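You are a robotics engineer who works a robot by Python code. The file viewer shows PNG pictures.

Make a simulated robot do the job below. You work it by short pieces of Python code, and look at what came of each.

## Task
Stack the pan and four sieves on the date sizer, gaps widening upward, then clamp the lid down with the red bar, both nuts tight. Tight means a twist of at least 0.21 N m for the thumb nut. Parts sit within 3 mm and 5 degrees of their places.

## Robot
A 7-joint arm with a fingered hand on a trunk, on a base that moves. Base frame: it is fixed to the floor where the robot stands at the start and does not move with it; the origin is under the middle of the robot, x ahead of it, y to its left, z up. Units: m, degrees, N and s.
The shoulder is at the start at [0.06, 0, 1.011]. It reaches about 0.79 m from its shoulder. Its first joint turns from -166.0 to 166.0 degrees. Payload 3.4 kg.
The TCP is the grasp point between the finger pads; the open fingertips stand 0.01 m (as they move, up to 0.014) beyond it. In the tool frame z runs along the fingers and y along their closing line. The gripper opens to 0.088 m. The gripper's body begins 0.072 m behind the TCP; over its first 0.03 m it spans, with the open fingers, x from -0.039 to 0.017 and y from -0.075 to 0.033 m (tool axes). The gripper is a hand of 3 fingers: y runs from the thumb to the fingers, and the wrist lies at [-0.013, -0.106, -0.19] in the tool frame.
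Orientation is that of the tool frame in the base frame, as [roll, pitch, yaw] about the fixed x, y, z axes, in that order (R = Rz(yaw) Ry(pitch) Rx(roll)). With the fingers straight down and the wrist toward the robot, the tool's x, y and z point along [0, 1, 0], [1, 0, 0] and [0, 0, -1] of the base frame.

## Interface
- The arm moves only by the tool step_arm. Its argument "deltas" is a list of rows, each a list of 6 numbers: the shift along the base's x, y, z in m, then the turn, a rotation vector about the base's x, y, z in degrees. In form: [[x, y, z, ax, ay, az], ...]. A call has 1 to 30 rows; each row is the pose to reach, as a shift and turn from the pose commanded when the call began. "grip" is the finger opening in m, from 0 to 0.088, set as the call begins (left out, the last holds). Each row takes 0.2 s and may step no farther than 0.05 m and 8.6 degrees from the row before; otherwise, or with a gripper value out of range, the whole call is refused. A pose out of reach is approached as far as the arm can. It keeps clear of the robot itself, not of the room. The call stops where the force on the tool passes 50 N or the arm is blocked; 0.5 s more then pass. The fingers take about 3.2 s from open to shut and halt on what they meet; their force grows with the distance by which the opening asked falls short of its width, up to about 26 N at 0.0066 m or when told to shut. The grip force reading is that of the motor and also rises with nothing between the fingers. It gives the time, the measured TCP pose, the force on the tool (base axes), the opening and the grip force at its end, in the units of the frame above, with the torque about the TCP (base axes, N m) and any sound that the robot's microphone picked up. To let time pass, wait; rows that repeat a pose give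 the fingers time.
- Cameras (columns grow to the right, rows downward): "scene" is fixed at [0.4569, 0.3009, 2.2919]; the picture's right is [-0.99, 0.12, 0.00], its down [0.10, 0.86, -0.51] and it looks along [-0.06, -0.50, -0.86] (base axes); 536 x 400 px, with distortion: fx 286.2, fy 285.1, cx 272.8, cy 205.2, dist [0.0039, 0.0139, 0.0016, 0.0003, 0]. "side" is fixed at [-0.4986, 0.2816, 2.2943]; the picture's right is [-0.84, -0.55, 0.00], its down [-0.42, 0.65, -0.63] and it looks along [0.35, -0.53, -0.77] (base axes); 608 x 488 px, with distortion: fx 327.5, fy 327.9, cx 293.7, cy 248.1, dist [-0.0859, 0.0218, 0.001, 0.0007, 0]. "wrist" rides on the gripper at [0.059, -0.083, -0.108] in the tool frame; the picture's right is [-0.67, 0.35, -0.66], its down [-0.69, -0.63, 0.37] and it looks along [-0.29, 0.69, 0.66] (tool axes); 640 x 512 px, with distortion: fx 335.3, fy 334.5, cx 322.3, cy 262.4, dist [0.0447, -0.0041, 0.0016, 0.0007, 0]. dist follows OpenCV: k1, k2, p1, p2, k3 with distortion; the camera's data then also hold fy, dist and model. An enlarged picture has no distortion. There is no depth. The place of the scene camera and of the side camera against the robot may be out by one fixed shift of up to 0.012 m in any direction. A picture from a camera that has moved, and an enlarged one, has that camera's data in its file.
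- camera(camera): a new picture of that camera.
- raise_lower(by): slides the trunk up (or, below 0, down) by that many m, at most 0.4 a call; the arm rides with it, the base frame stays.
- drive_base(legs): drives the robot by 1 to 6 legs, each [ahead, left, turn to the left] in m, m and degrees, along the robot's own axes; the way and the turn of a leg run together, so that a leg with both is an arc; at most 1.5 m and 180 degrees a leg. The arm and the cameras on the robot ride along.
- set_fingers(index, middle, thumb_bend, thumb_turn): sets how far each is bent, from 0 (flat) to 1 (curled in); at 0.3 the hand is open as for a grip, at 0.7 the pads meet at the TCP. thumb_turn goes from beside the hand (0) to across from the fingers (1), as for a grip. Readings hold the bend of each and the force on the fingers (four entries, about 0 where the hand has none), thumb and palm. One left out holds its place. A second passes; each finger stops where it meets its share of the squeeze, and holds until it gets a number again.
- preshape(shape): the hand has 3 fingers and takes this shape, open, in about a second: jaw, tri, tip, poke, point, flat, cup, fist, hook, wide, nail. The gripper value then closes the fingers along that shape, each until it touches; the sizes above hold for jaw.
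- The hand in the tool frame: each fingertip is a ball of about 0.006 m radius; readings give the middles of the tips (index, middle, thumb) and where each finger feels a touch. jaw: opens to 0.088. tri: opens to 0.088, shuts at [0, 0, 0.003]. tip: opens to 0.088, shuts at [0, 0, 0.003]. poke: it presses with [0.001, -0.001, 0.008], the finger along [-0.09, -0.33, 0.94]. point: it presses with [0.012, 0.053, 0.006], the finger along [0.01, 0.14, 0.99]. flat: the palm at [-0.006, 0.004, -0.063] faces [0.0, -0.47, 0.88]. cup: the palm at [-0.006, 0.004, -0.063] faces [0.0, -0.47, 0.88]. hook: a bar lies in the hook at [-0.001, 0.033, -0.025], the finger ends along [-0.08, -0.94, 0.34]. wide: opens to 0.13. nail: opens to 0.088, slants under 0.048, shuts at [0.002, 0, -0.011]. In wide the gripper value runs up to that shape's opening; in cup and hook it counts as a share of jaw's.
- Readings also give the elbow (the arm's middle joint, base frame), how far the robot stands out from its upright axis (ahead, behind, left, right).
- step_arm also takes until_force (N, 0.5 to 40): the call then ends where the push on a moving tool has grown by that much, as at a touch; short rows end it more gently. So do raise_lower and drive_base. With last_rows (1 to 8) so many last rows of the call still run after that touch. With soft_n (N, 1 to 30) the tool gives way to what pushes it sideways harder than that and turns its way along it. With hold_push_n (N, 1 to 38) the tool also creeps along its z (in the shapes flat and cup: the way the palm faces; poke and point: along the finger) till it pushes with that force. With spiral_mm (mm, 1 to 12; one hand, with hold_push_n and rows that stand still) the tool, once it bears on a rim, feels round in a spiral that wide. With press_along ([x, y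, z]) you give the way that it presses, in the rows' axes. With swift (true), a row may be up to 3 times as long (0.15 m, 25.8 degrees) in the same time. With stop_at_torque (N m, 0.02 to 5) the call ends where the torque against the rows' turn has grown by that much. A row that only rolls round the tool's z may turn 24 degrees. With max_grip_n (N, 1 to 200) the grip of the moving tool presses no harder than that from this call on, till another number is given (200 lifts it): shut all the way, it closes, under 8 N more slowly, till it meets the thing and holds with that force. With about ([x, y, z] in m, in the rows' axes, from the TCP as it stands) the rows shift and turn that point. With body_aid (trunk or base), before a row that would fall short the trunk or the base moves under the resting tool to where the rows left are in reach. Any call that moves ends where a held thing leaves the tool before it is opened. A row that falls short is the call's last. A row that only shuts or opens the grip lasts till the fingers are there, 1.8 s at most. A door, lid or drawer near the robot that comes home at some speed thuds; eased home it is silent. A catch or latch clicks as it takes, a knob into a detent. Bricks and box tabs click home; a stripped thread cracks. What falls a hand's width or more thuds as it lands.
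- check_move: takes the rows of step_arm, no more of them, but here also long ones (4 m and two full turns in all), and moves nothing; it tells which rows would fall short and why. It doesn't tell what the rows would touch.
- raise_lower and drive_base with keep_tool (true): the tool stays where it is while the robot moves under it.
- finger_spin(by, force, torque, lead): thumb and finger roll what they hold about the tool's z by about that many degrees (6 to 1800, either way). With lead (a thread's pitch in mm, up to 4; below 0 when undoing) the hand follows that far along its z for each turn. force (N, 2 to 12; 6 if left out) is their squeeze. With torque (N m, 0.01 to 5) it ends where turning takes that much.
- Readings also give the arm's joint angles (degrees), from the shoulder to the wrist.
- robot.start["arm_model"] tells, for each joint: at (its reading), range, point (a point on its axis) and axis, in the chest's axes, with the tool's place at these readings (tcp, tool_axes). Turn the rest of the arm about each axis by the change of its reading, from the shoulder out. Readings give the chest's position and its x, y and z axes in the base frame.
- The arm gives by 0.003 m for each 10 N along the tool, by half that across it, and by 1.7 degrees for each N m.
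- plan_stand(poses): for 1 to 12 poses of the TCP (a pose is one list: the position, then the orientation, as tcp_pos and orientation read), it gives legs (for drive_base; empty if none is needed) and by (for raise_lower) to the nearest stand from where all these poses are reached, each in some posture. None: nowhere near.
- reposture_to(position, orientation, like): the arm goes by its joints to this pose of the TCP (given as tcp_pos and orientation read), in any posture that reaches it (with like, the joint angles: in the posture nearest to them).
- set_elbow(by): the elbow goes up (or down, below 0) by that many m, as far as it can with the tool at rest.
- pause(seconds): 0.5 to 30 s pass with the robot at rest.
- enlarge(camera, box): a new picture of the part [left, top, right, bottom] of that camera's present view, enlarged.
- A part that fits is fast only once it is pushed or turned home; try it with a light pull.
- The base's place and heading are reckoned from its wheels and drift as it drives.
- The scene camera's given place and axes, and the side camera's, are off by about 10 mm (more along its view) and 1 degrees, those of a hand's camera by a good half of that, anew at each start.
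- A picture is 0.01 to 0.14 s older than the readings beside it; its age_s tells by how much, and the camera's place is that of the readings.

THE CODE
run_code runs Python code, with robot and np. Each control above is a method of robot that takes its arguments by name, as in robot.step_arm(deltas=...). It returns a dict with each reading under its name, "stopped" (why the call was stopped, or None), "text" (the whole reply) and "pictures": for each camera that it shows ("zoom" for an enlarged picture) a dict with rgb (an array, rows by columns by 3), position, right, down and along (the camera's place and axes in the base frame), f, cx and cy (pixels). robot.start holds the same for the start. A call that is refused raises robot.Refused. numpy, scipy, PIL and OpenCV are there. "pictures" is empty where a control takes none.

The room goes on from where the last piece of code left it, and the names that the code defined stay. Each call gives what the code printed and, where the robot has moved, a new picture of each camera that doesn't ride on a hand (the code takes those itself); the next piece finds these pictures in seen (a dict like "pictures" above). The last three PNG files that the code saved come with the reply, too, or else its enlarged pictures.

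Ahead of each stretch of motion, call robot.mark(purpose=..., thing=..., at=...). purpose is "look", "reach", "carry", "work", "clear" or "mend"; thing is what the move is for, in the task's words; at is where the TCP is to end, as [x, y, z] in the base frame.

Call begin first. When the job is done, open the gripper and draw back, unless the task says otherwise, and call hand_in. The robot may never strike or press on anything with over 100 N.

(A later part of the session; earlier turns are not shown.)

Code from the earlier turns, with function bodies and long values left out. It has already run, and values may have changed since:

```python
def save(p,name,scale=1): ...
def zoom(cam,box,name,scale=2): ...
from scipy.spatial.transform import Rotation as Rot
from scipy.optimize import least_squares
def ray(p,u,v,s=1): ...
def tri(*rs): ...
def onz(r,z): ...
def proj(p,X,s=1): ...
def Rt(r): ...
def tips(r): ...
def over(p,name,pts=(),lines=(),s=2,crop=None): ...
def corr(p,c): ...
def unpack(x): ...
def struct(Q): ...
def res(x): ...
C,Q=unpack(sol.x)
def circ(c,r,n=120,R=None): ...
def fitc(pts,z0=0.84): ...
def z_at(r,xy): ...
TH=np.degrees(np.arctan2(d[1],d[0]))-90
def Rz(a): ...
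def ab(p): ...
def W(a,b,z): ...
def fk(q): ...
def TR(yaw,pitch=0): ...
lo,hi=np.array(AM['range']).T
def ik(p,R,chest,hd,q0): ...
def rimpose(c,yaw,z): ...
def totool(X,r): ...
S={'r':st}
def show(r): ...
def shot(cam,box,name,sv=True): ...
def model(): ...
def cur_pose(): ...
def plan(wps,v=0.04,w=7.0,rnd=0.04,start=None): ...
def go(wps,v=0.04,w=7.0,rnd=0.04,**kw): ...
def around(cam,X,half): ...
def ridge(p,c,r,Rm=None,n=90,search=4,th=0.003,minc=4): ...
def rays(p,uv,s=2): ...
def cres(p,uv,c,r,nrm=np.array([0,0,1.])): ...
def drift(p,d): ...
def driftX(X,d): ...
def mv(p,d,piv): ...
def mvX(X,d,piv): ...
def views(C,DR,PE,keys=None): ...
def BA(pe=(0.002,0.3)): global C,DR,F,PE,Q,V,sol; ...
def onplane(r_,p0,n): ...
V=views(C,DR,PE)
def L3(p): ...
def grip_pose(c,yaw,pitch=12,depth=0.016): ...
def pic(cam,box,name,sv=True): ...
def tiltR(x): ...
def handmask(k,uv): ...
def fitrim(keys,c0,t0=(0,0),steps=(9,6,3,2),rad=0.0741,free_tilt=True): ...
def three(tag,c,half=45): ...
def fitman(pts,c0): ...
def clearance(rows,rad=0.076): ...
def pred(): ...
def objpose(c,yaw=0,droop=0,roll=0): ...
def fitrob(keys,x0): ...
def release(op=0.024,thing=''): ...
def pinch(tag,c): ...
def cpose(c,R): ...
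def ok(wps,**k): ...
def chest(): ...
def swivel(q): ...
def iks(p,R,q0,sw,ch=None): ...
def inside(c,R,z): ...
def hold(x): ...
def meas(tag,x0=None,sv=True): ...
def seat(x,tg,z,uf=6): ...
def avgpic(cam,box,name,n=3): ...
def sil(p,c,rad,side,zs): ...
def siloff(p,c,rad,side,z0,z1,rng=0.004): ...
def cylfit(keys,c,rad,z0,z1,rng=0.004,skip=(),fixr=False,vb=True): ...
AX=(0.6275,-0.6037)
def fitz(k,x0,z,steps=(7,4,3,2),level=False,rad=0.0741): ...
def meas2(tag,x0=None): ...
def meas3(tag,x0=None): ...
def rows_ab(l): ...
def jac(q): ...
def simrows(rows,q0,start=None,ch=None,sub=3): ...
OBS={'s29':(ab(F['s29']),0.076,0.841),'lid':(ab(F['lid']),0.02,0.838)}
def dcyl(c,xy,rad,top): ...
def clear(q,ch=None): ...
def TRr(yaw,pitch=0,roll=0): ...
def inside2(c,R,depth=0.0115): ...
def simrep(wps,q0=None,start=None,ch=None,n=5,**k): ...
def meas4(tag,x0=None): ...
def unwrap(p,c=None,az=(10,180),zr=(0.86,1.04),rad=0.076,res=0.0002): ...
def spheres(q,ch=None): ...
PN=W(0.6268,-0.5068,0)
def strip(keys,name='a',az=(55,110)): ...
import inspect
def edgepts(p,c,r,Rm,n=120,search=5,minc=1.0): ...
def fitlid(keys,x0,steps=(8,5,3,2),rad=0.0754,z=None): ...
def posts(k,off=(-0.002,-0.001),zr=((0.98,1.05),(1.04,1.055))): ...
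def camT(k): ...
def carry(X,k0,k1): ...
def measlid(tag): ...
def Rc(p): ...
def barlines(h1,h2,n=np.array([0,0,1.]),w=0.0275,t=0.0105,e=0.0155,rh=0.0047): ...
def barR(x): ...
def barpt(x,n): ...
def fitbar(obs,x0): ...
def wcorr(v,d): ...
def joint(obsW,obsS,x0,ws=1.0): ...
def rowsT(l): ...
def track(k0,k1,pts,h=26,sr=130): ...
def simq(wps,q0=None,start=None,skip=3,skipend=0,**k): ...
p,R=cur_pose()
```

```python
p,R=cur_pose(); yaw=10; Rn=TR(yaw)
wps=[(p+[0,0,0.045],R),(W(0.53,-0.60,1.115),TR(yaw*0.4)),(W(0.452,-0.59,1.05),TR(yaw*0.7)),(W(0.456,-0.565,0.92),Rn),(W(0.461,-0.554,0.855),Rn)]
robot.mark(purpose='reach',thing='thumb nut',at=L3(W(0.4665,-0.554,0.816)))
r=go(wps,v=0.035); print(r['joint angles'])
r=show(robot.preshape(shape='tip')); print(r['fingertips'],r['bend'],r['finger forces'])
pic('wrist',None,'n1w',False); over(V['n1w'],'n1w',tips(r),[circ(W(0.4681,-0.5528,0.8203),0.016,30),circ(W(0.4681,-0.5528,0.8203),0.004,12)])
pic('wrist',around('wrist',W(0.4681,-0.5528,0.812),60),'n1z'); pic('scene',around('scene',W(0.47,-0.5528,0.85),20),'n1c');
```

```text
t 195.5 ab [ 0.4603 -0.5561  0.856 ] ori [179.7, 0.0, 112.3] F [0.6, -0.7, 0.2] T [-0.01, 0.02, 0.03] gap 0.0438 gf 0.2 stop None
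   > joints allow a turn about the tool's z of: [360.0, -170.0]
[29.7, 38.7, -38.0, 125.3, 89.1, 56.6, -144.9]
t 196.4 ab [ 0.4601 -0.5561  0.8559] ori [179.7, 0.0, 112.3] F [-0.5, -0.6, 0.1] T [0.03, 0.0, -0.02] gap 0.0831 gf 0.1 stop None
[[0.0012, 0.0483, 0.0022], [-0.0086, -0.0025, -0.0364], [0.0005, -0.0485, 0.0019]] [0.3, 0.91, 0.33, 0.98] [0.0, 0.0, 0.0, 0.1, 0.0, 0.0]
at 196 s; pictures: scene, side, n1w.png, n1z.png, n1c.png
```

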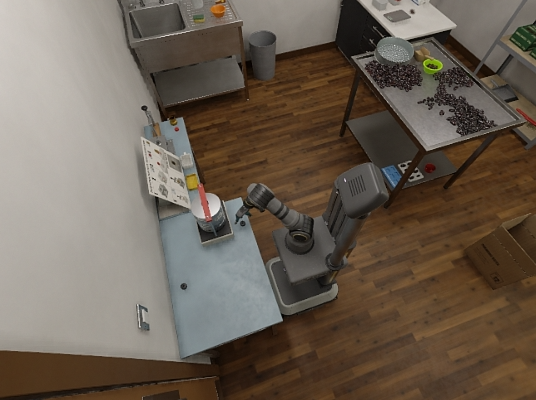

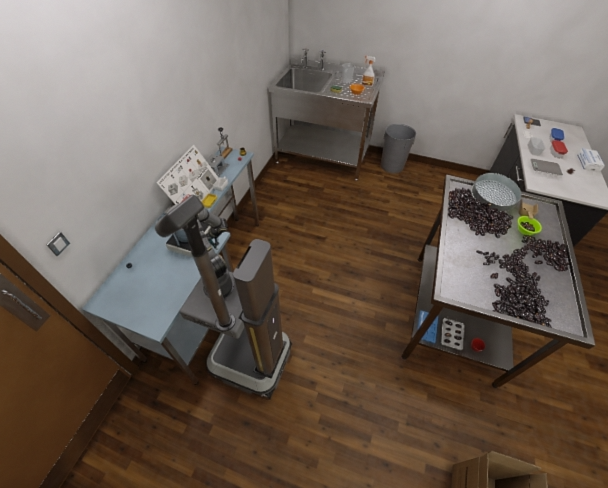

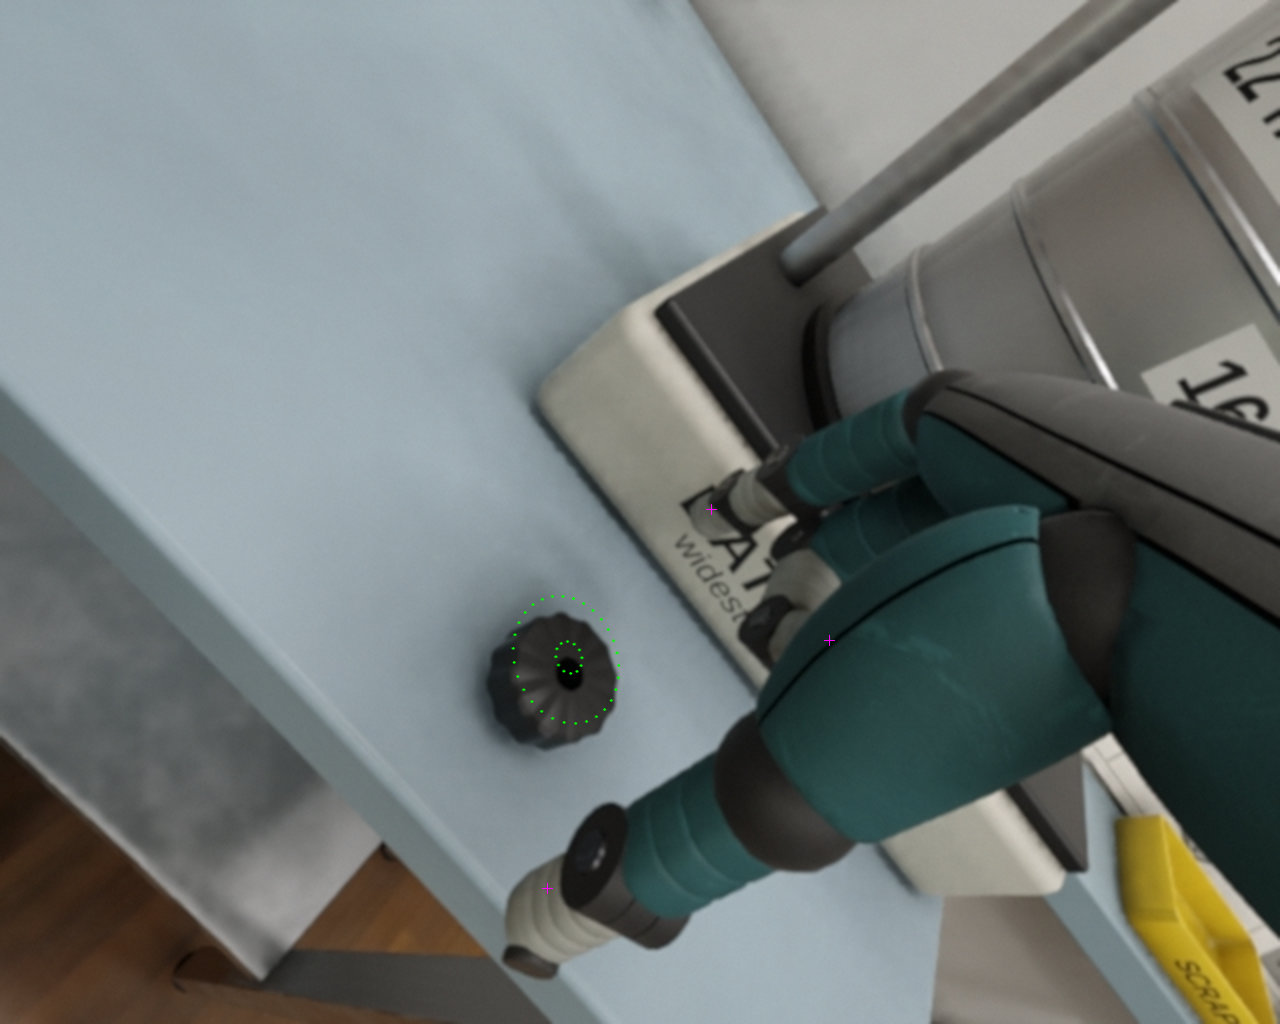

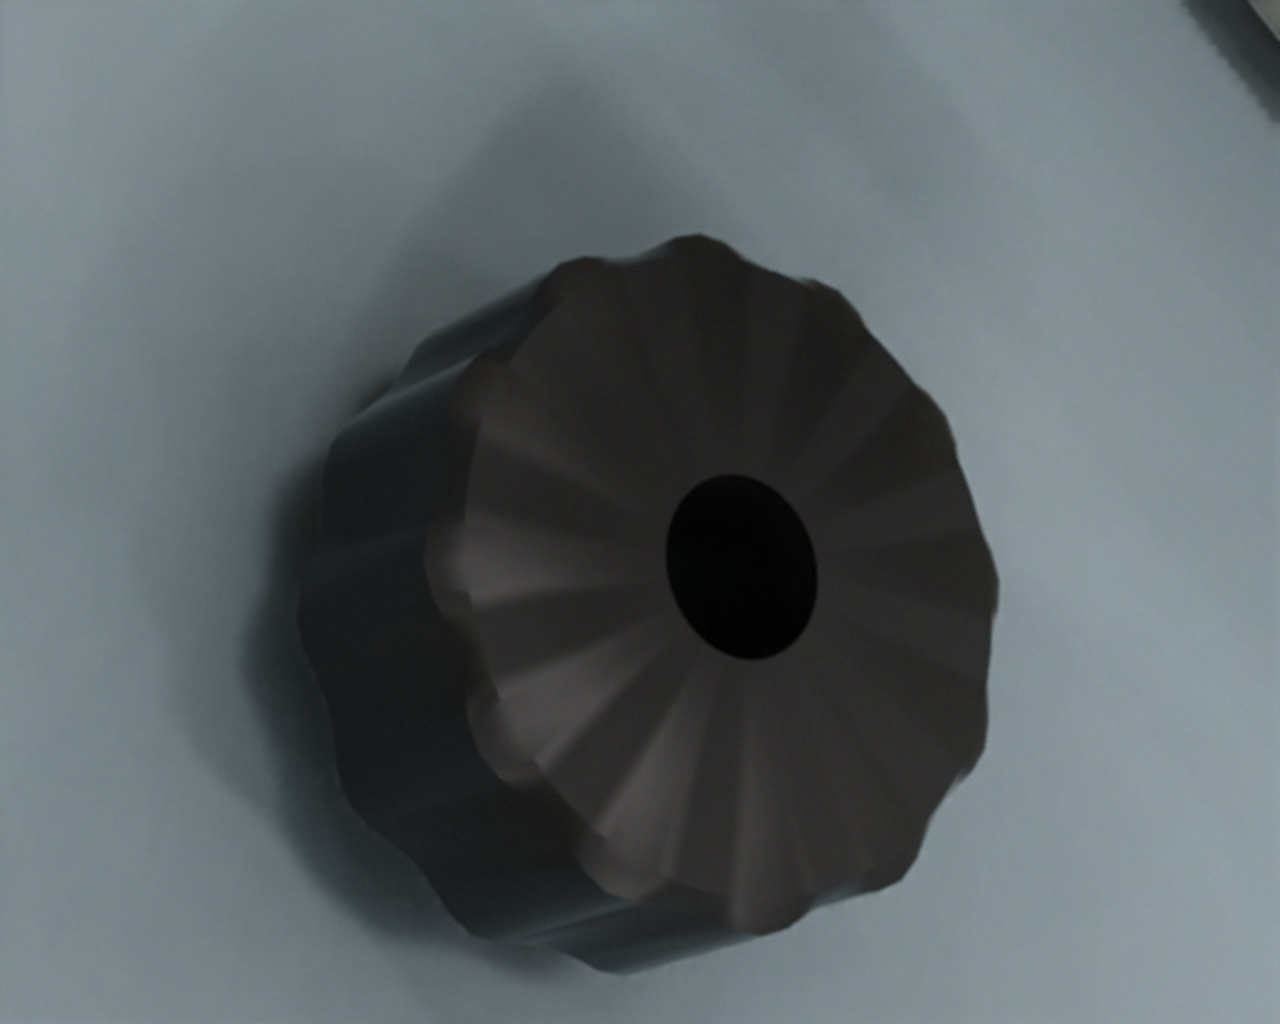

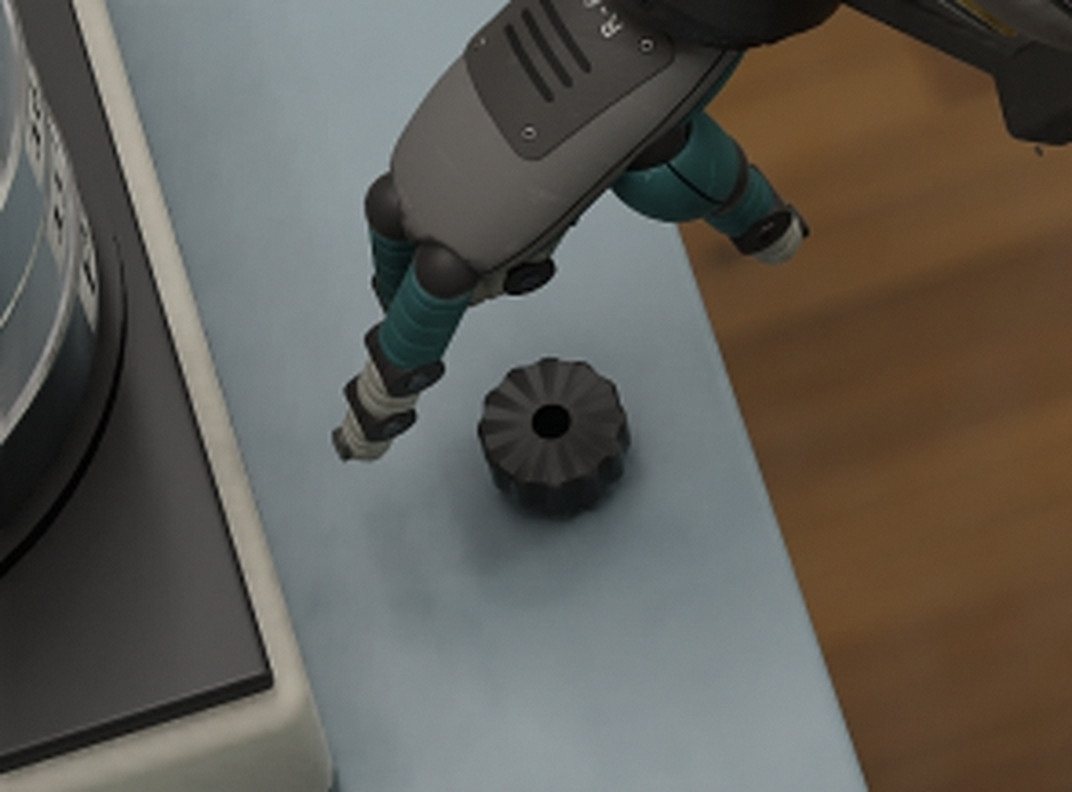

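```python
c=V['n1c']; print('dia',np.linalg.norm(onz(ray(c,477.5,428,2),0.818)-onz(ray(c,627,422,2),0.818)),'hole',np.linalg.norm(onz(ray(c,531,421,2),0.82)-onz(ray(c,571,421,2),0.82)))
v=V['n1z']
lob=np.array([(697,235),(832,287),(943,415),(998,586),(982,755),(897,882),(760,934),(612,888),(480,748),(426,562),(461,380),(568,262)],float)
def nutpts(x,rl=0.0163,dz=0.002):
    Rm=Rz(TH)@Rot.from_rotvec(np.radians([x[3],x[4],0])).as_matrix(); a=np.radians(x[5]-30*np.arange(12))
    return W(*x[:3])+np.vstack([[0,0,0],np.c_[rl*np.cos(a),rl*np.sin(a),0*a-dz]])@Rm.T
for rl in (0.016,0.0165):
    f=lambda x:(proj(v,nutpts(x,rl,x[6]),2)-np.vstack([(742,567),lob])).ravel()
    s=least_squares(f,[0.466,-0.556,0.82,0,0,50,0.002],x_scale=[.01]*3+[5]*3+[.01]); print(rl,s.x.round(4),np.std(s.fun))
print('pl1',ab(onz(ray(V['n1w'],670,299,2),0.863)),ab(Q['pl1']),'post',ab(onz(ray(V['n1w'],800,265,2),0.863)))
for z in (0.818,0.8203): print(ab(onz(ray(v,742,567,2),z)))
X=nutpts(s.x,rl,s.x[6])[7]; print([ (h,proj(v,X-[0,0,h],2).round()) for h in (0.009,0.010,0.011,0.012)])
```

```text
dia 0.032897961336497784 hole 0.008807643338661618
0.016 [ 0.4631 -0.555   0.8229  0.7964  0.918  46.5736  0.0009] 2.861819661034014
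0.0165 [ 0.4661 -0.5564  0.8188  0.7964  0.918  46.5736  0.0009] 2.86181966114096
pl1 [ 0.5386 -0.4971  0.863 ] [ 0.5412 -0.4935  0.8628] post [ 0.6377 -0.5112  0.863 ]
[ 0.4667 -0.5566  0.818 ]
[ 0.465  -0.5559  0.8203]
[(0.009, array([[649., 969.]])), (0.01, array([[637., 972.]])), (0.011, array([[624., 976.]])), (0.012, array([[612., 979.]]))]
at 196 s; pictures: none, as the robot has not moved
```

```python
Rn=TR(10,0.5); nc=W(0.4658,-0.5562,0.8162); pt=nc-Rn@np.array([0.0005,0,0])
r=go([(pt+W(-0.002,0,0.02),Rn),(pt,Rn)],v=0.008,grip=0.046); print(r['fingertips'],[ab(t) for t in tips(r)],r['finger forces'])
NB=[250,270,400,390]
pic('wrist',NB,'n2z',False); over(V['n2z'],'n2z',tips(r),[circ(W(0.4655,-0.5561,0.8186),0.0164,36),circ(W(0.4655,-0.5561,0.8195),0.0044,12)])
pic('scene',around('scene',W(0.47,-0.5528,0.83),20),'n2c');
```

```text
t 198.5 ab [ 0.4669 -0.5553  0.8153] ori [179.7, -0.1, 112.8] F [0.5, 0.2, 0.6] T [-0.01, -0.01, -0.03] gap 0.0458 gf 0.1 stop None
   > joints allow a turn about the tool's z of: [360.0, -170.0]
[[-0.0007, 0.0288, 0.0039], [-0.0073, -0.0025, -0.039], [-0.0002, -0.0294, 0.002]] [array([ 0.4954, -0.5508,  0.8115]), array([ 0.4656, -0.563 ,  0.8543]), array([ 0.438 , -0.5607,  0.8131])] [0.0, 0.0, 0.1, 0.0, 0.0, 0.0]
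at 198 s; pictures: scene, side, n2z.png, n2c.png
```

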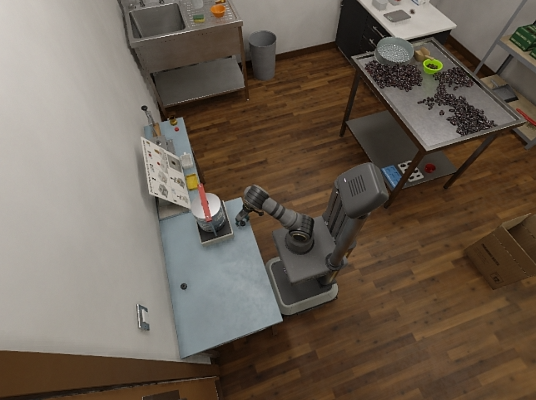

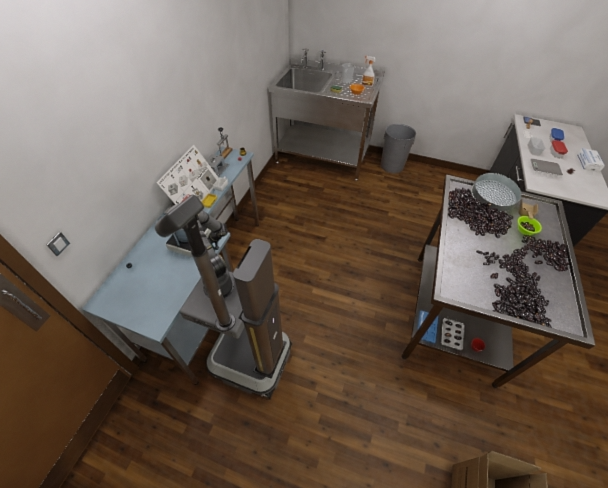

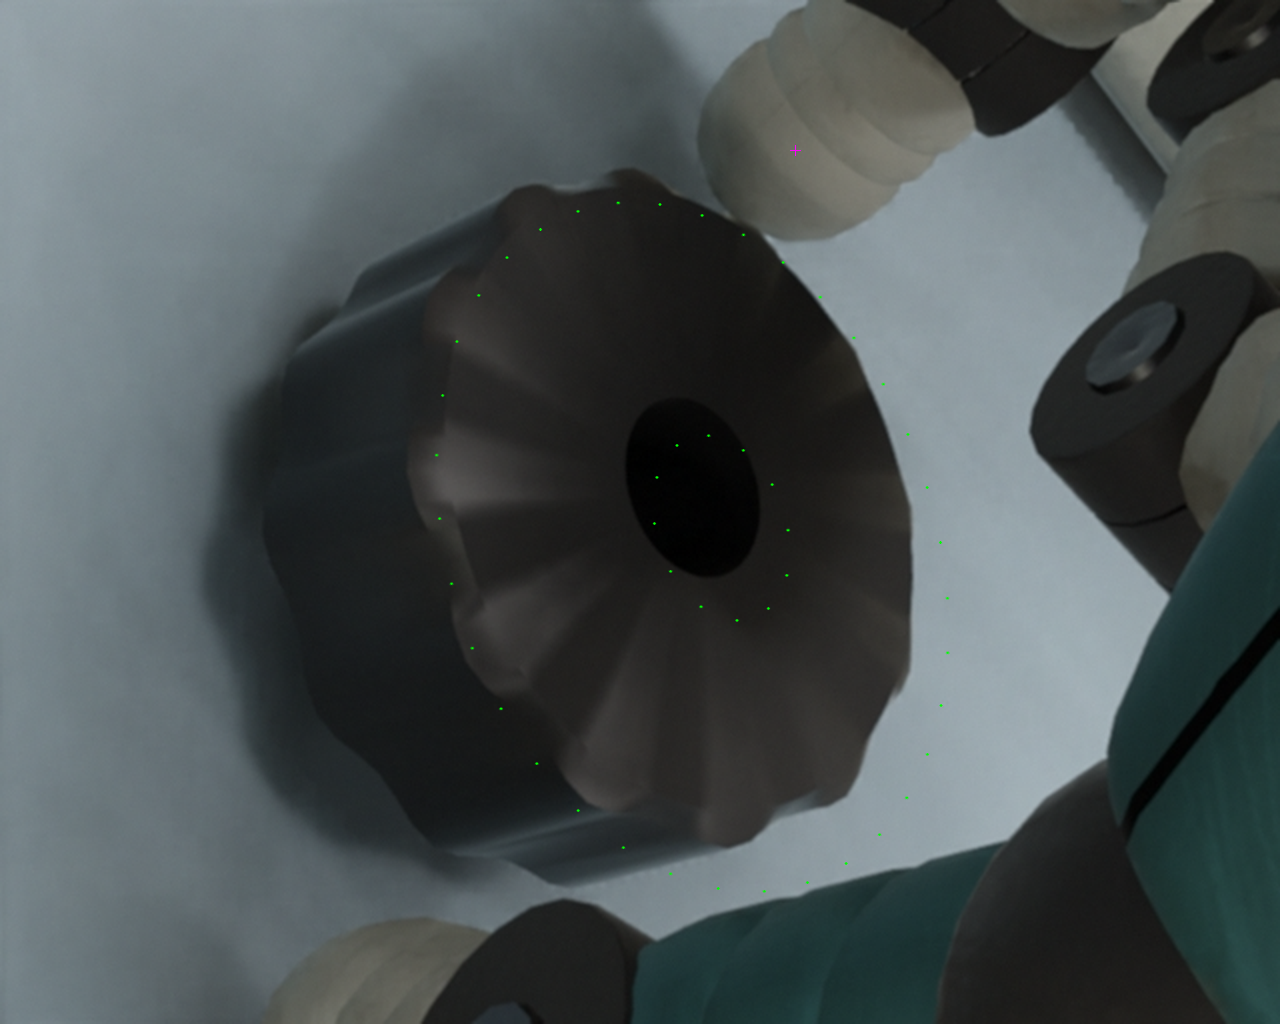

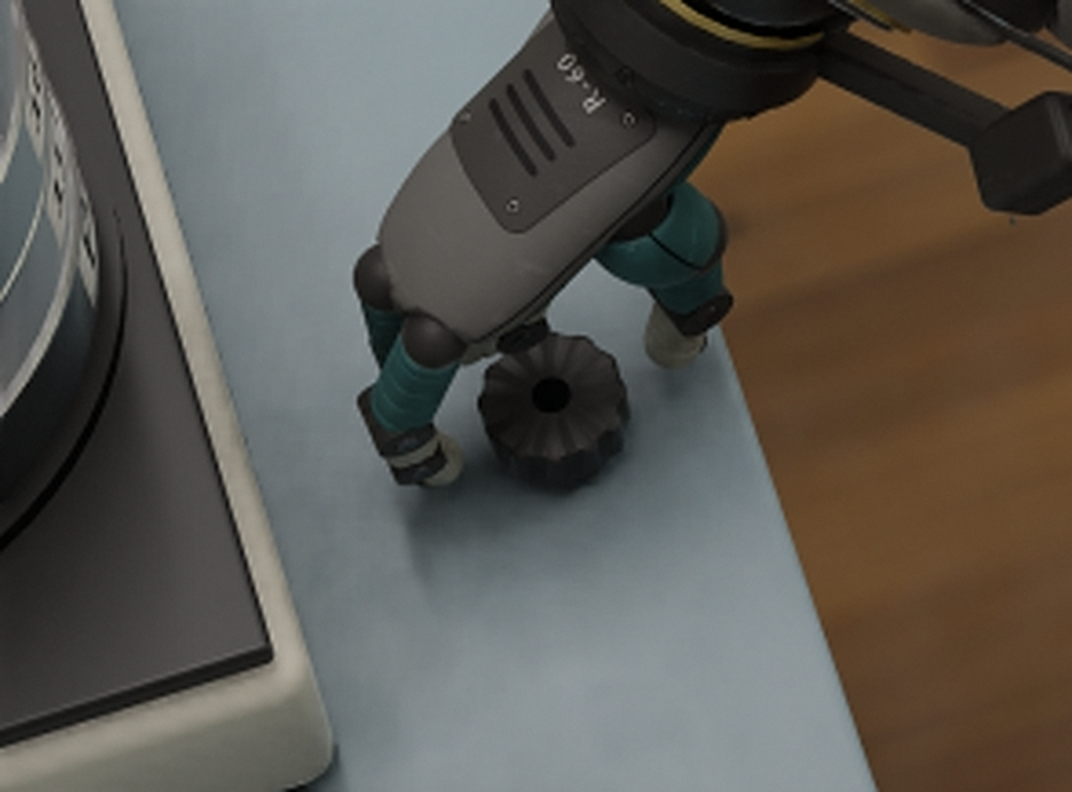

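```python
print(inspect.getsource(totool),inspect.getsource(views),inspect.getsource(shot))
T_=[]
for k,p_,o_ in [('l4w',(0.5205,-0.1023,0.8835),(-179.9,0,77.9)),('l5w',(0.6271,-0.6044,1.0754),(179.9,0.2,80.3)),('l6w',(0.6288,-0.6043,1.0563),(180,0.2,80.4)),('l7w',(0.6269,-0.6056,1.0573),(179.9,0.2,80.3)),('l8w',(0.6264,-0.6047,1.0573),(179.9,0.2,80.3)),('b1w',(0.8601,-0.1309,0.8335),(179.7,-0.4,105.9)),('b3w',(0.8608,-0.1306,0.8113),(178.8,0.2,106.4)),('b4w',(0.8488,-0.1326,0.8611),(178.8,0.2,106.5)),('b5w',(0.63,-0.6019,1.103),(178.1,-1.1,102.7)),('b6w',(0.628,-0.6056,1.0946),(178.7,-0.6,102.5)),('b7w',(0.6307,-0.6049,1.0747),(178.7,-0.7,103.0)),('b8w',(0.6305,-0.6048,1.0746),(178.7,-0.7,103.0)),('n1w',(0.4601,-0.5561,0.8559),(179.7,0,112.3)),('l1w',(0.5172,-0.1023,0.8627),(179.7,0.1,77.5)),('l3w',(0.5164,-0.1032,0.8337),(-179.9,-0.1,77.9)),('n2z',(0.4669,-0.5553,0.8153),(179.7,-0.1,112.8))]:
    R_=Rot.from_euler('xyz',o_,degrees=True).as_matrix(); pc_,Rc_=camT(k); T_.append((R_.T@(pc_-W(*p_)),R_.T@Rc_))
CP=np.mean([t[0] for t in T_],0); CR=Rot.from_matrix([t[1] for t in T_]).mean().as_matrix(); print(CP,np.std([t[0] for t in T_],0),np.degrees((Rot.from_matrix([t[1]@CR.T for t in T_])).as_rotvec()).std(0))
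def toolview(k):
    q=dict(V[k]); q['position']=CP; q['right'],q['down'],q['along']=CR.T; return q
def fitnut(k,hole,lobes,x0=(0,0,-0.004,0,0,0),rl=0.0164,dz=0.0009):
    "tool frame; lobes: dict index->uv"
    v=toolview(k); idx=np.array(list(lobes))
    def pts(x,idx=idx):
        Rm=Rot.from_rotvec(np.radians([x[3],x[4],0])).as_matrix(); a=np.radians(x[5]+30*idx)
        return x[:3]+np.vstack([[0,0,0],np.c_[rl*np.cos(a),rl*np.sin(a),0*a+dz]])@Rm.T
    best=None
    for a0 in(0,60,120):
        s=least_squares(lambda x:(proj(v,pts(x),2)-np.vstack([hole,list(lobes.values())])).ravel(),np.r_[x0[:5],a0],x_scale=[.01]*3+[5]*3)
        if best is None or s.cost<best.cost: best=s
    print('nut top in tool',best.x[:3].round(4),'tilt xy',best.x[3:5].round(1),'phase',best.x[5].round(1),'rms',np.std(best.fun).round(1)); return best.x
xn=fitnut('n2z',(693,487),{0:(625,168),3:(911,510),4:(907,675),5:(843,796),6:(720,845),7:(583,797),8:(460,650),9:(409,467),10:(436,292),11:(520,188)})
print(proj(toolview('n2z'),np.array(S['r']['fingertips']),2))
```

```text
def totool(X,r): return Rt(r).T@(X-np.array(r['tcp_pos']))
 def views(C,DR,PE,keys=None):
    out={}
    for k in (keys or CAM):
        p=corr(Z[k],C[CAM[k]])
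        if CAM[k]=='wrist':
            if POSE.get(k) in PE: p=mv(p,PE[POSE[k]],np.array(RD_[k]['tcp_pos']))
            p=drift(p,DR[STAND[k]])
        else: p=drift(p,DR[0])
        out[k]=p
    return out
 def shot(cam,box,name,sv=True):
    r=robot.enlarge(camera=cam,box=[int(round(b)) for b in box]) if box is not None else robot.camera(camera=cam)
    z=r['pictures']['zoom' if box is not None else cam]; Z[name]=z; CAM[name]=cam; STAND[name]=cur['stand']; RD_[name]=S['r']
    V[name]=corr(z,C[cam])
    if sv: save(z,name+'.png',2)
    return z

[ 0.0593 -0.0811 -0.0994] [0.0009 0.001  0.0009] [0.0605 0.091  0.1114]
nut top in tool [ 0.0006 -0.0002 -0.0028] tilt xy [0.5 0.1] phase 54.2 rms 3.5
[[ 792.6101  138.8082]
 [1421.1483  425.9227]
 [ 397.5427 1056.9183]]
at 198 s; pictures: none, as the robot has not moved
```

```python
p,R=cur_pose(); d=R@np.array([0.0016,0,0])
r=show(robot.step_arm(deltas=[list(d)+[0,0,0]]*5,grip=0.0,max_grip_n=8)); print(r['finger forces'],r['fingertips'])
NB=[245,275,405,403]
pic('wrist',NB,'n3z'); pic('scene',around('scene',W(0.47,-0.5528,0.83),20),'n3c');
```

```text
t 200.1 ab [ 0.4665 -0.5542  0.8168] ori [179.7, -0.1, 112.8] F [0.5, -0.6, 0.5] T [-0.02, 0.02, 0.0] gap 0.0263 gf 8.1 stop None
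   > mean force: [0.06, 0.17, 0.02]
   > touch: [[0.0014, 0.0137, 0.0032], -, [0.0006, -0.0171, 0.0025]]
   > joints allow a turn about the tool's z of: [360.0, -170.0]
[8.0, 0.0, 0.1, 0.0, 7.9, 0.0] [[0.0005, 0.0173, 0.0029], [-0.0078, -0.0029, -0.0447], [0.0, -0.0209, 0.0018]]
at 200 s; pictures: scene, side, n3z.png, n3c.png
```

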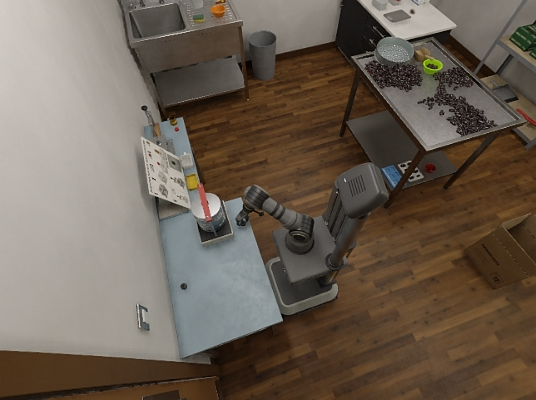

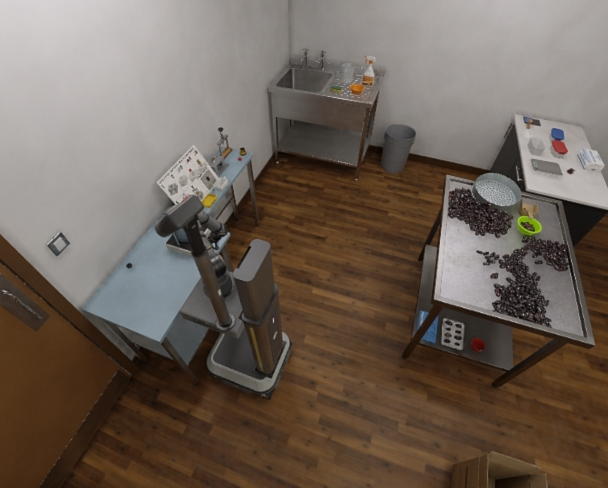

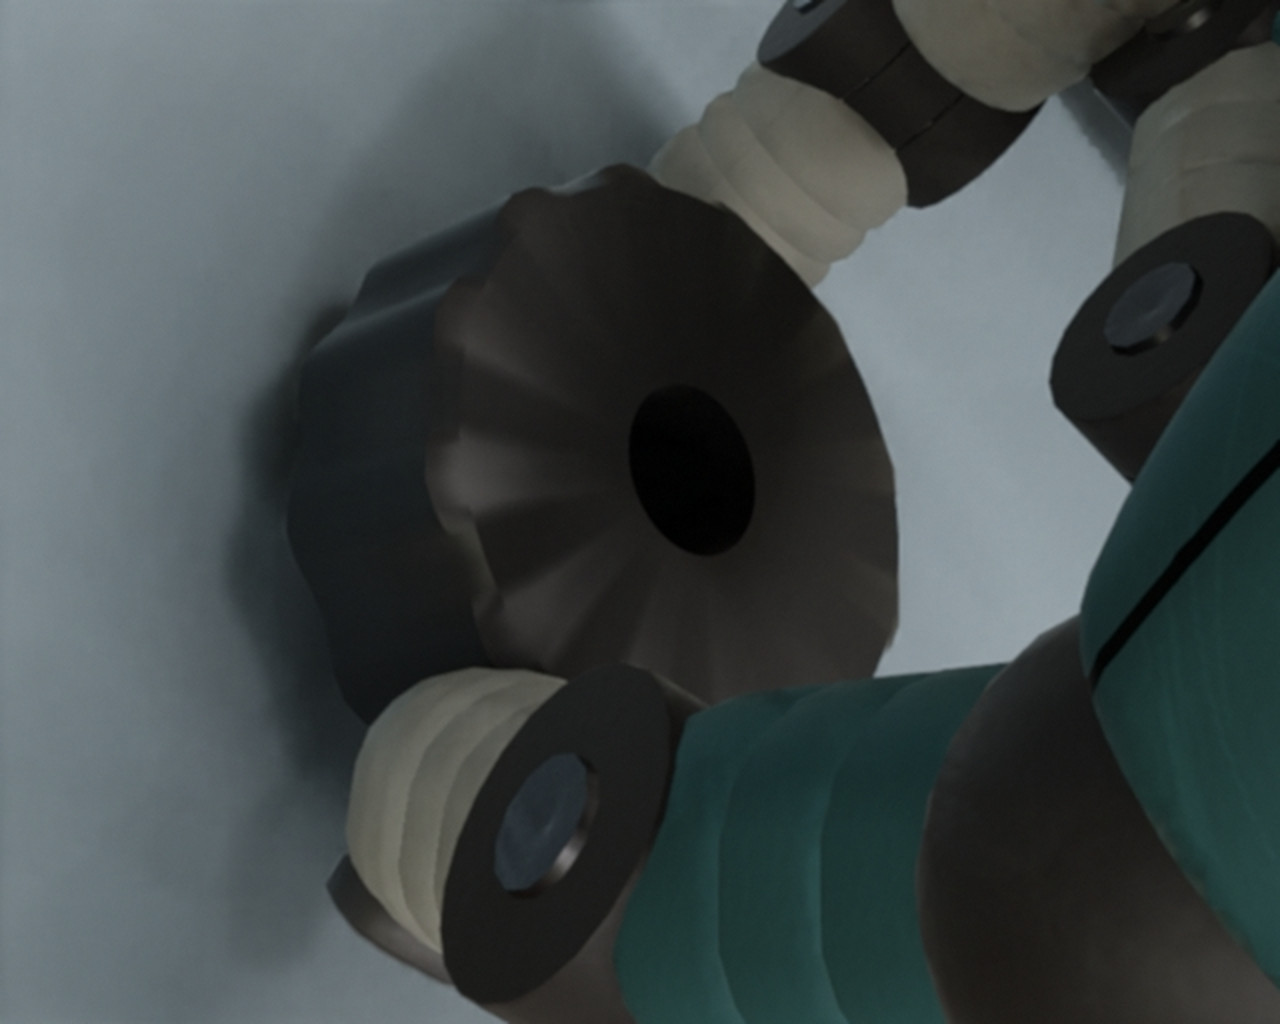

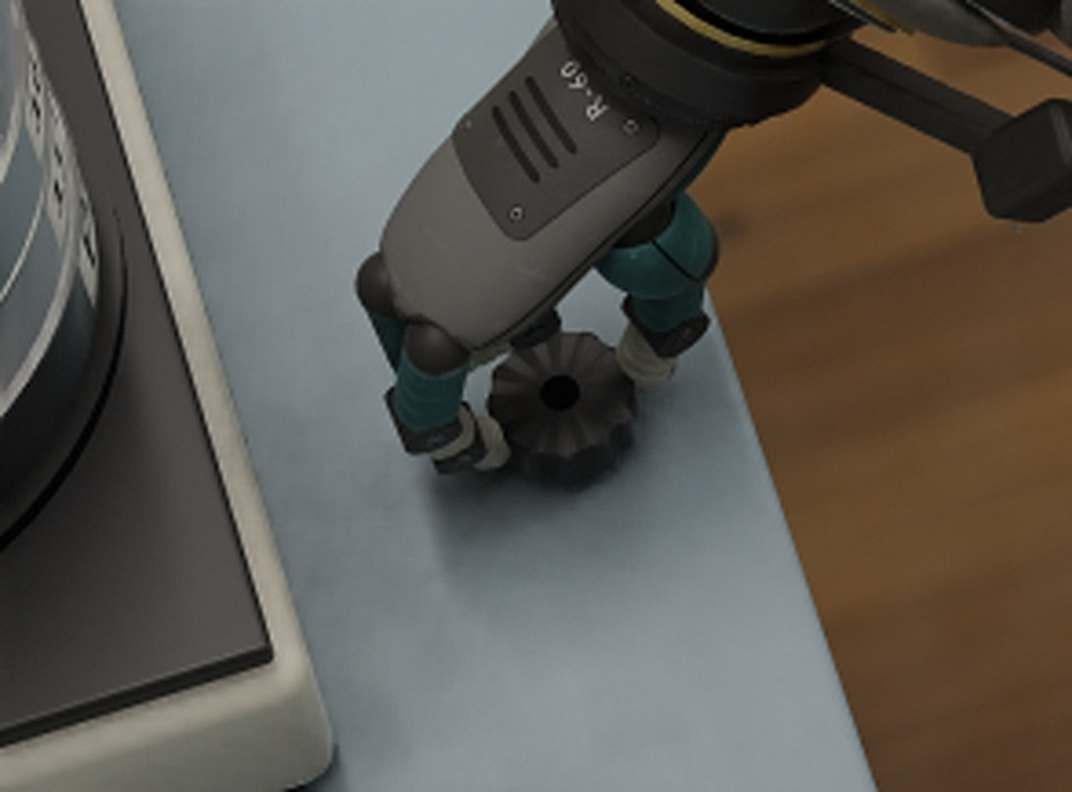

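```python
xn3=fitnut('n3z',(692,470),{0:(622,163),1:(725,205),2:(834,318),3:(893,468),4:(897,625),8:(485,640),9:(427,468),10:(444,298),11:(520,191)})
p,R=cur_pose(); Re=TR(10,0.4)
pe=W(0.6268-0.0015,-0.5068-0.0015,1.109)-Re@np.r_[xn3[:2],0]
wps=[(p+W(0.002,0,0.09),R),(W(0.485,-0.56,1.11),R),(W(0.56,-0.53,1.135),Re),(pe+[0,0,0.02],Re),(pe,Re)]
simq(wps)
robot.mark(purpose='carry',thing='thumb nut',at=L3(pe-[0,0,0.015]))
r=go(wps,v=0.03); print(r['finger forces'],r['joint angles'])
pic('wrist',None,'n4w'); pic('wrist',NB,'n4z'); pic('scene',around('scene',W(0.6268,-0.5068,1.09),20),'n4c');
```

```text
nut top in tool [-0.0007 -0.0023 -0.0027] tilt xy [1.4 0.4] phase 50.7 rms 4.6
  rows 14 end [  2.  13. -43.  99.  47.  56. -74.] sw -9 margin [132.  73.  94.  21.  69.  53.  22.] maxstep 9 {'postN': (0.018, 'tip', 14), 'bar': (0.026, 'tip', 14), 'base': (0.037, 'tip', 2)}
t 204.4 ab [ 0.6281 -0.5076  1.1091] ori [179.5, 0.0, 112.3] F [0.0, -0.1, -0.2] T [0.04, 0.0, -0.03] gap 0.0262 gf 8.0 stop None
   > touch: [[0.0004, 0.0131, 0.0026], -, [0.0007, -0.0169, 0.0017]]
   > joints allow a turn about the tool's z of: [170.0, -80.0]
[7.3, 0.0, 0.0, 0.0, 7.5, 0.0] [1.8, 12.9, -42.6, 98.0, 46.7, 55.7, -73.0]
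at 204 s; pictures: scene, side, n4w.png, n4z.png, n4c.png
```

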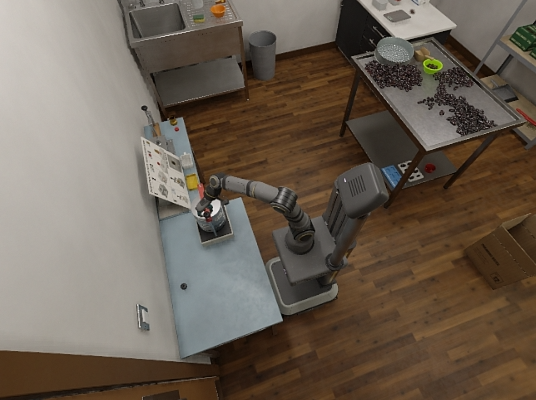

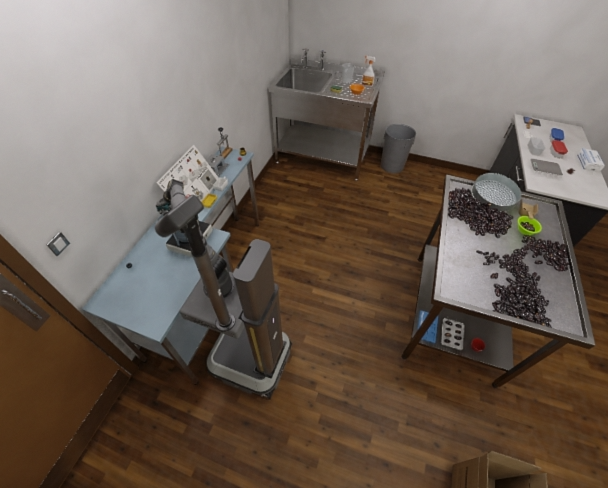

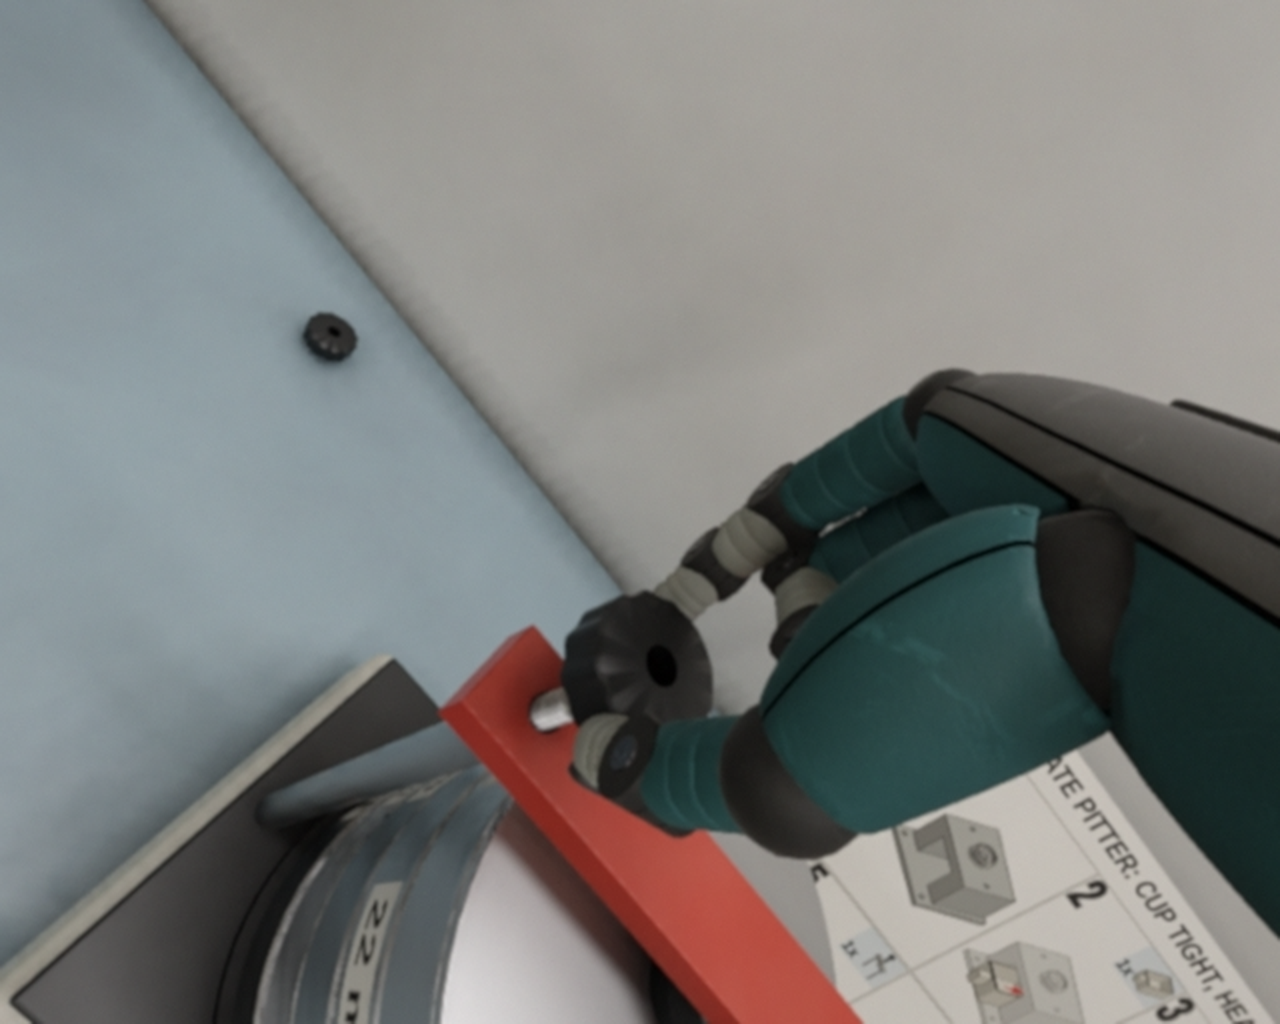

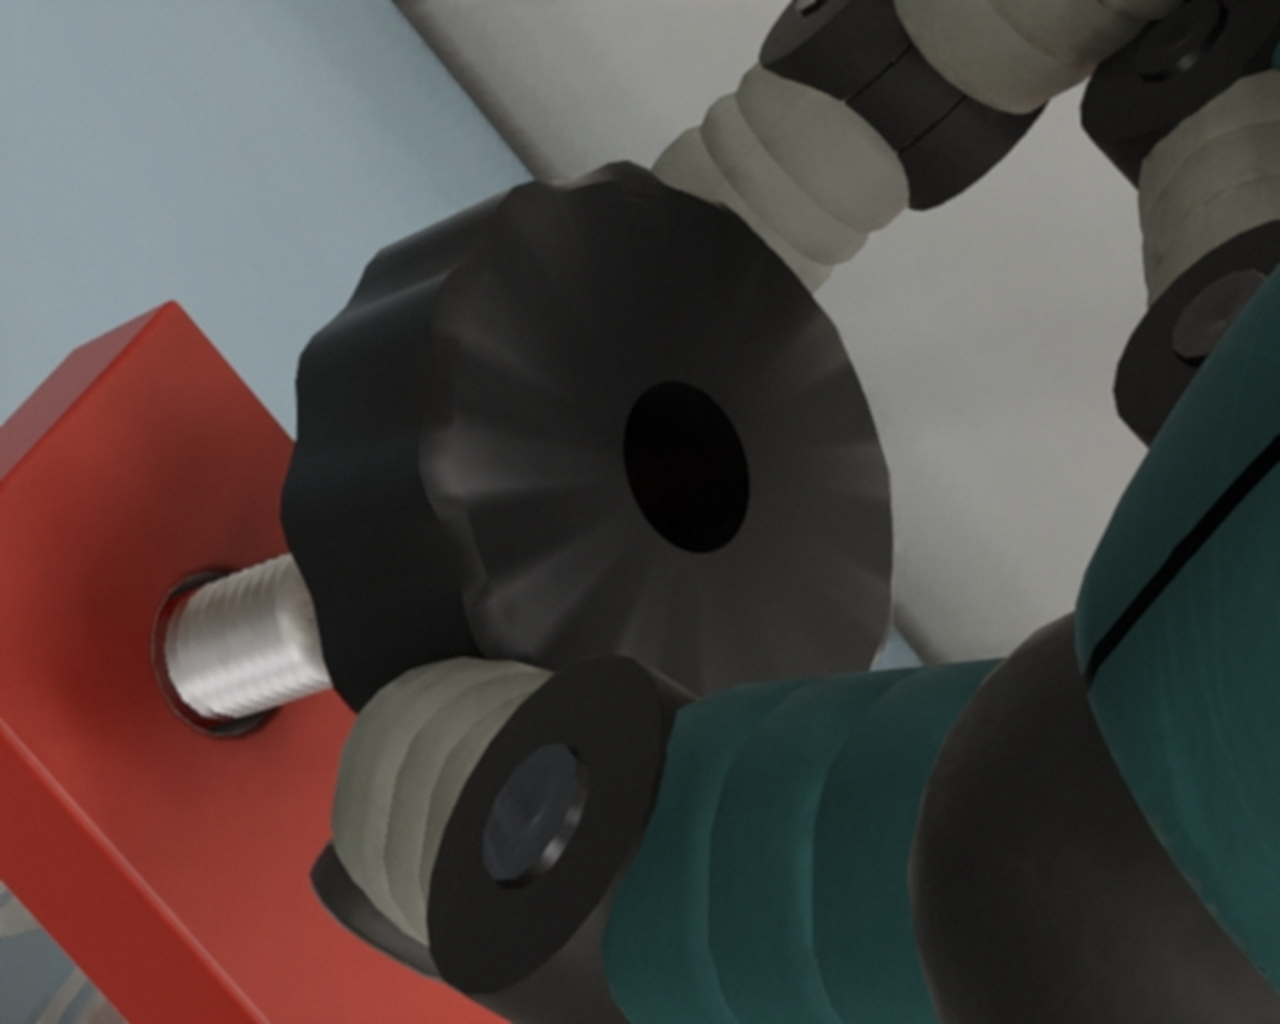

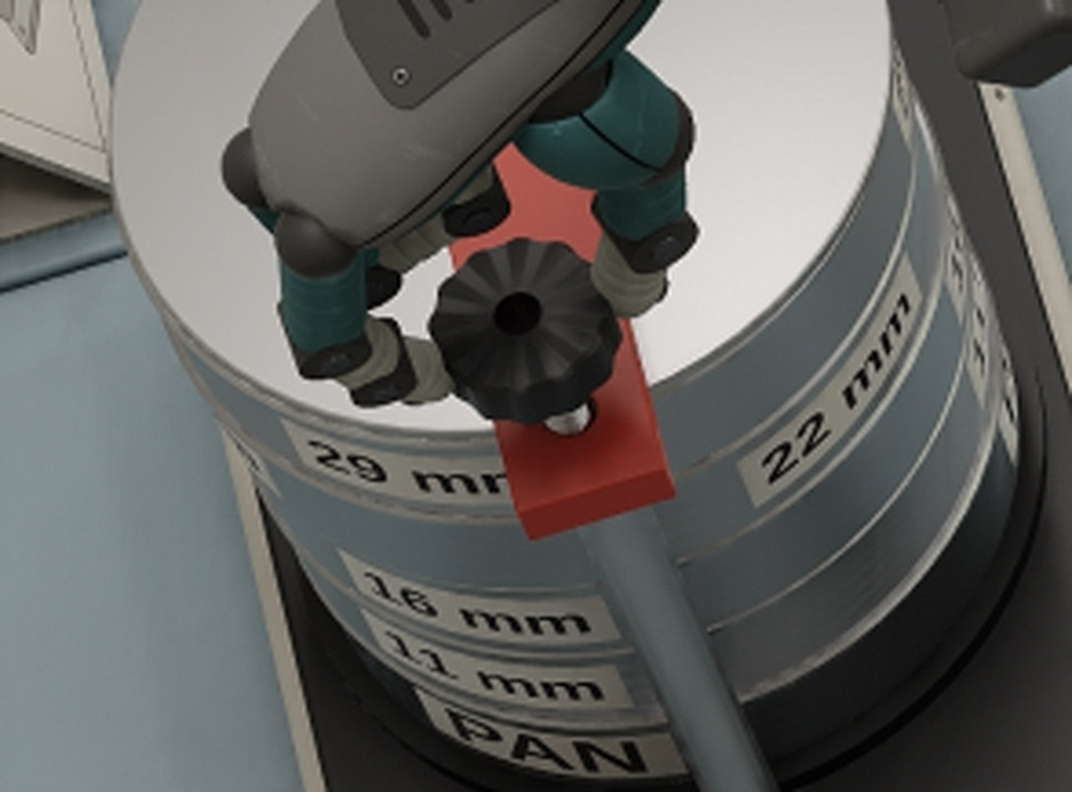

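```python
def vplane(*rs):
    A=[];b=[]
    for o,d in rs: n=np.array([-d[1],d[0]])/np.hypot(d[0],d[1]); A.append(n); b.append(n@o[:2])
    xy=np.linalg.lstsq(np.array(A),np.array(b),rcond=None)[0]
    return np.r_[xy,0],[round(float(o[2]+d[2]*((xy-o[:2])@d[:2])/(d[:2]@d[:2])),4) for o,d in rs]
N,zN=vplane(ray(V['n4z'],686,467,2),ray(V['n4c'],517,313,2)); St,zS=vplane(ray(V['n4z'],222,649,2),ray(V['n4c'],568,415,2)); St2,zS2=vplane(ray(V['n4z'],310,620,2),ray(V['n4c'],*proj(V['n4c'],PN+[0,0,1.08],2)[0],2))
print(ab(N),zN,ab(St),zS,ab(St2),zS2,'off',ab(N-St)*1000,ab(N-St2)*1000)
xn4=fitnut('n4z',(686,467),{0:(624,160),1:(726,207),2:(836,325),3:(889,472),4:(888,630),8:(475,630),9:(419,458),10:(441,292),11:(520,184)})
p,R=cur_pose(); print('nut by wrist only',ab(camT('n4z')[0]+camT('n4z')[1]@CR.T@(xn4[:3]-CP)))
print('axis tilt',np.degrees(ab(R@Rot.from_rotvec(np.radians([xn4[3]-0.5,xn4[4]-0.1,0])).as_matrix()[:,2]))[:2])
print('bar corners',ab(onz(ray(V['n4w'],532,625,2),1.0709)),ab(onz(ray(V['n4w'],460,703,2),1.0709)),ab(onz(ray(V['n4c'],521,503,2),1.0709)),ab(onz(ray(V['n4c'],667,464,2),1.0709)))
```

```text
[ 0.6276 -0.5097  0.    ] [1.1093, 1.106] [ 0.6271 -0.5104  0.    ] [1.067, 1.0641] [ 0.6274 -0.5107  0.    ] [1.0756, 1.0733] off [0.5786 0.7791 0.    ] [0.2262 1.0713 0.    ]
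nut top in tool [-0.0006 -0.0022 -0.0024] tilt xy [0.9 0.7] phase 52.1 rms 4.4
nut by wrist only [ 0.6263 -0.5086  1.1109]
axis tilt [-0.0438  0.5793]
bar corners [ 0.6375 -0.4921  1.0709] [ 0.61   -0.4924  1.0709] [ 0.6385 -0.4914  1.0709] [ 0.6113 -0.4906  1.0709]
at 204 s; pictures: none, as the robot has not moved
```

```python
rows=[(-0.0006,-0.0008,-0.003),(-0.0006,-0.0008,-0.006),(-0.0006,-0.0008,-0.009)]+[(-0.0006,-0.0008,-0.009-0.001*i) for i in range(1,11)]
r=show(robot.step_arm(deltas=rows_ab(rows),until_force=2.0)); print(r['finger forces'])
NB2=[225,270,395,406]
pic('wrist',NB2,'n5z'); pic('scene',around('scene',W(0.6268,-0.5068,1.09),20),'n5c');
```

```text
t 207.4 ab [ 0.6271 -0.508   1.0922] ori [179.5, 0.0, 112.3] F [1.6, -1.2, -0.8] T [0.0, -0.01, 0.02] gap 0.0254 gf 7.8 stop stopped in row 13: the force on the tool changed by as much as was asked; the commanded pose now lies on the row's line, as far along as the tool got
   > touch: [[0.0006, 0.0147, 0.0028], -, [0.0001, -0.017, 0.0033]]
   > joints allow a turn about the tool's z of: [30.0, -80.0]
   > stopped in row 13: the force on the tool changed by as much as was asked; the commanded pose now lies on the row's line, as far along as the tool got
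[8.2, 0.1, 0.0, 0.0, 7.6, 0.1]
at 207 s; pictures: scene, side, n5z.png, n5c.png
```

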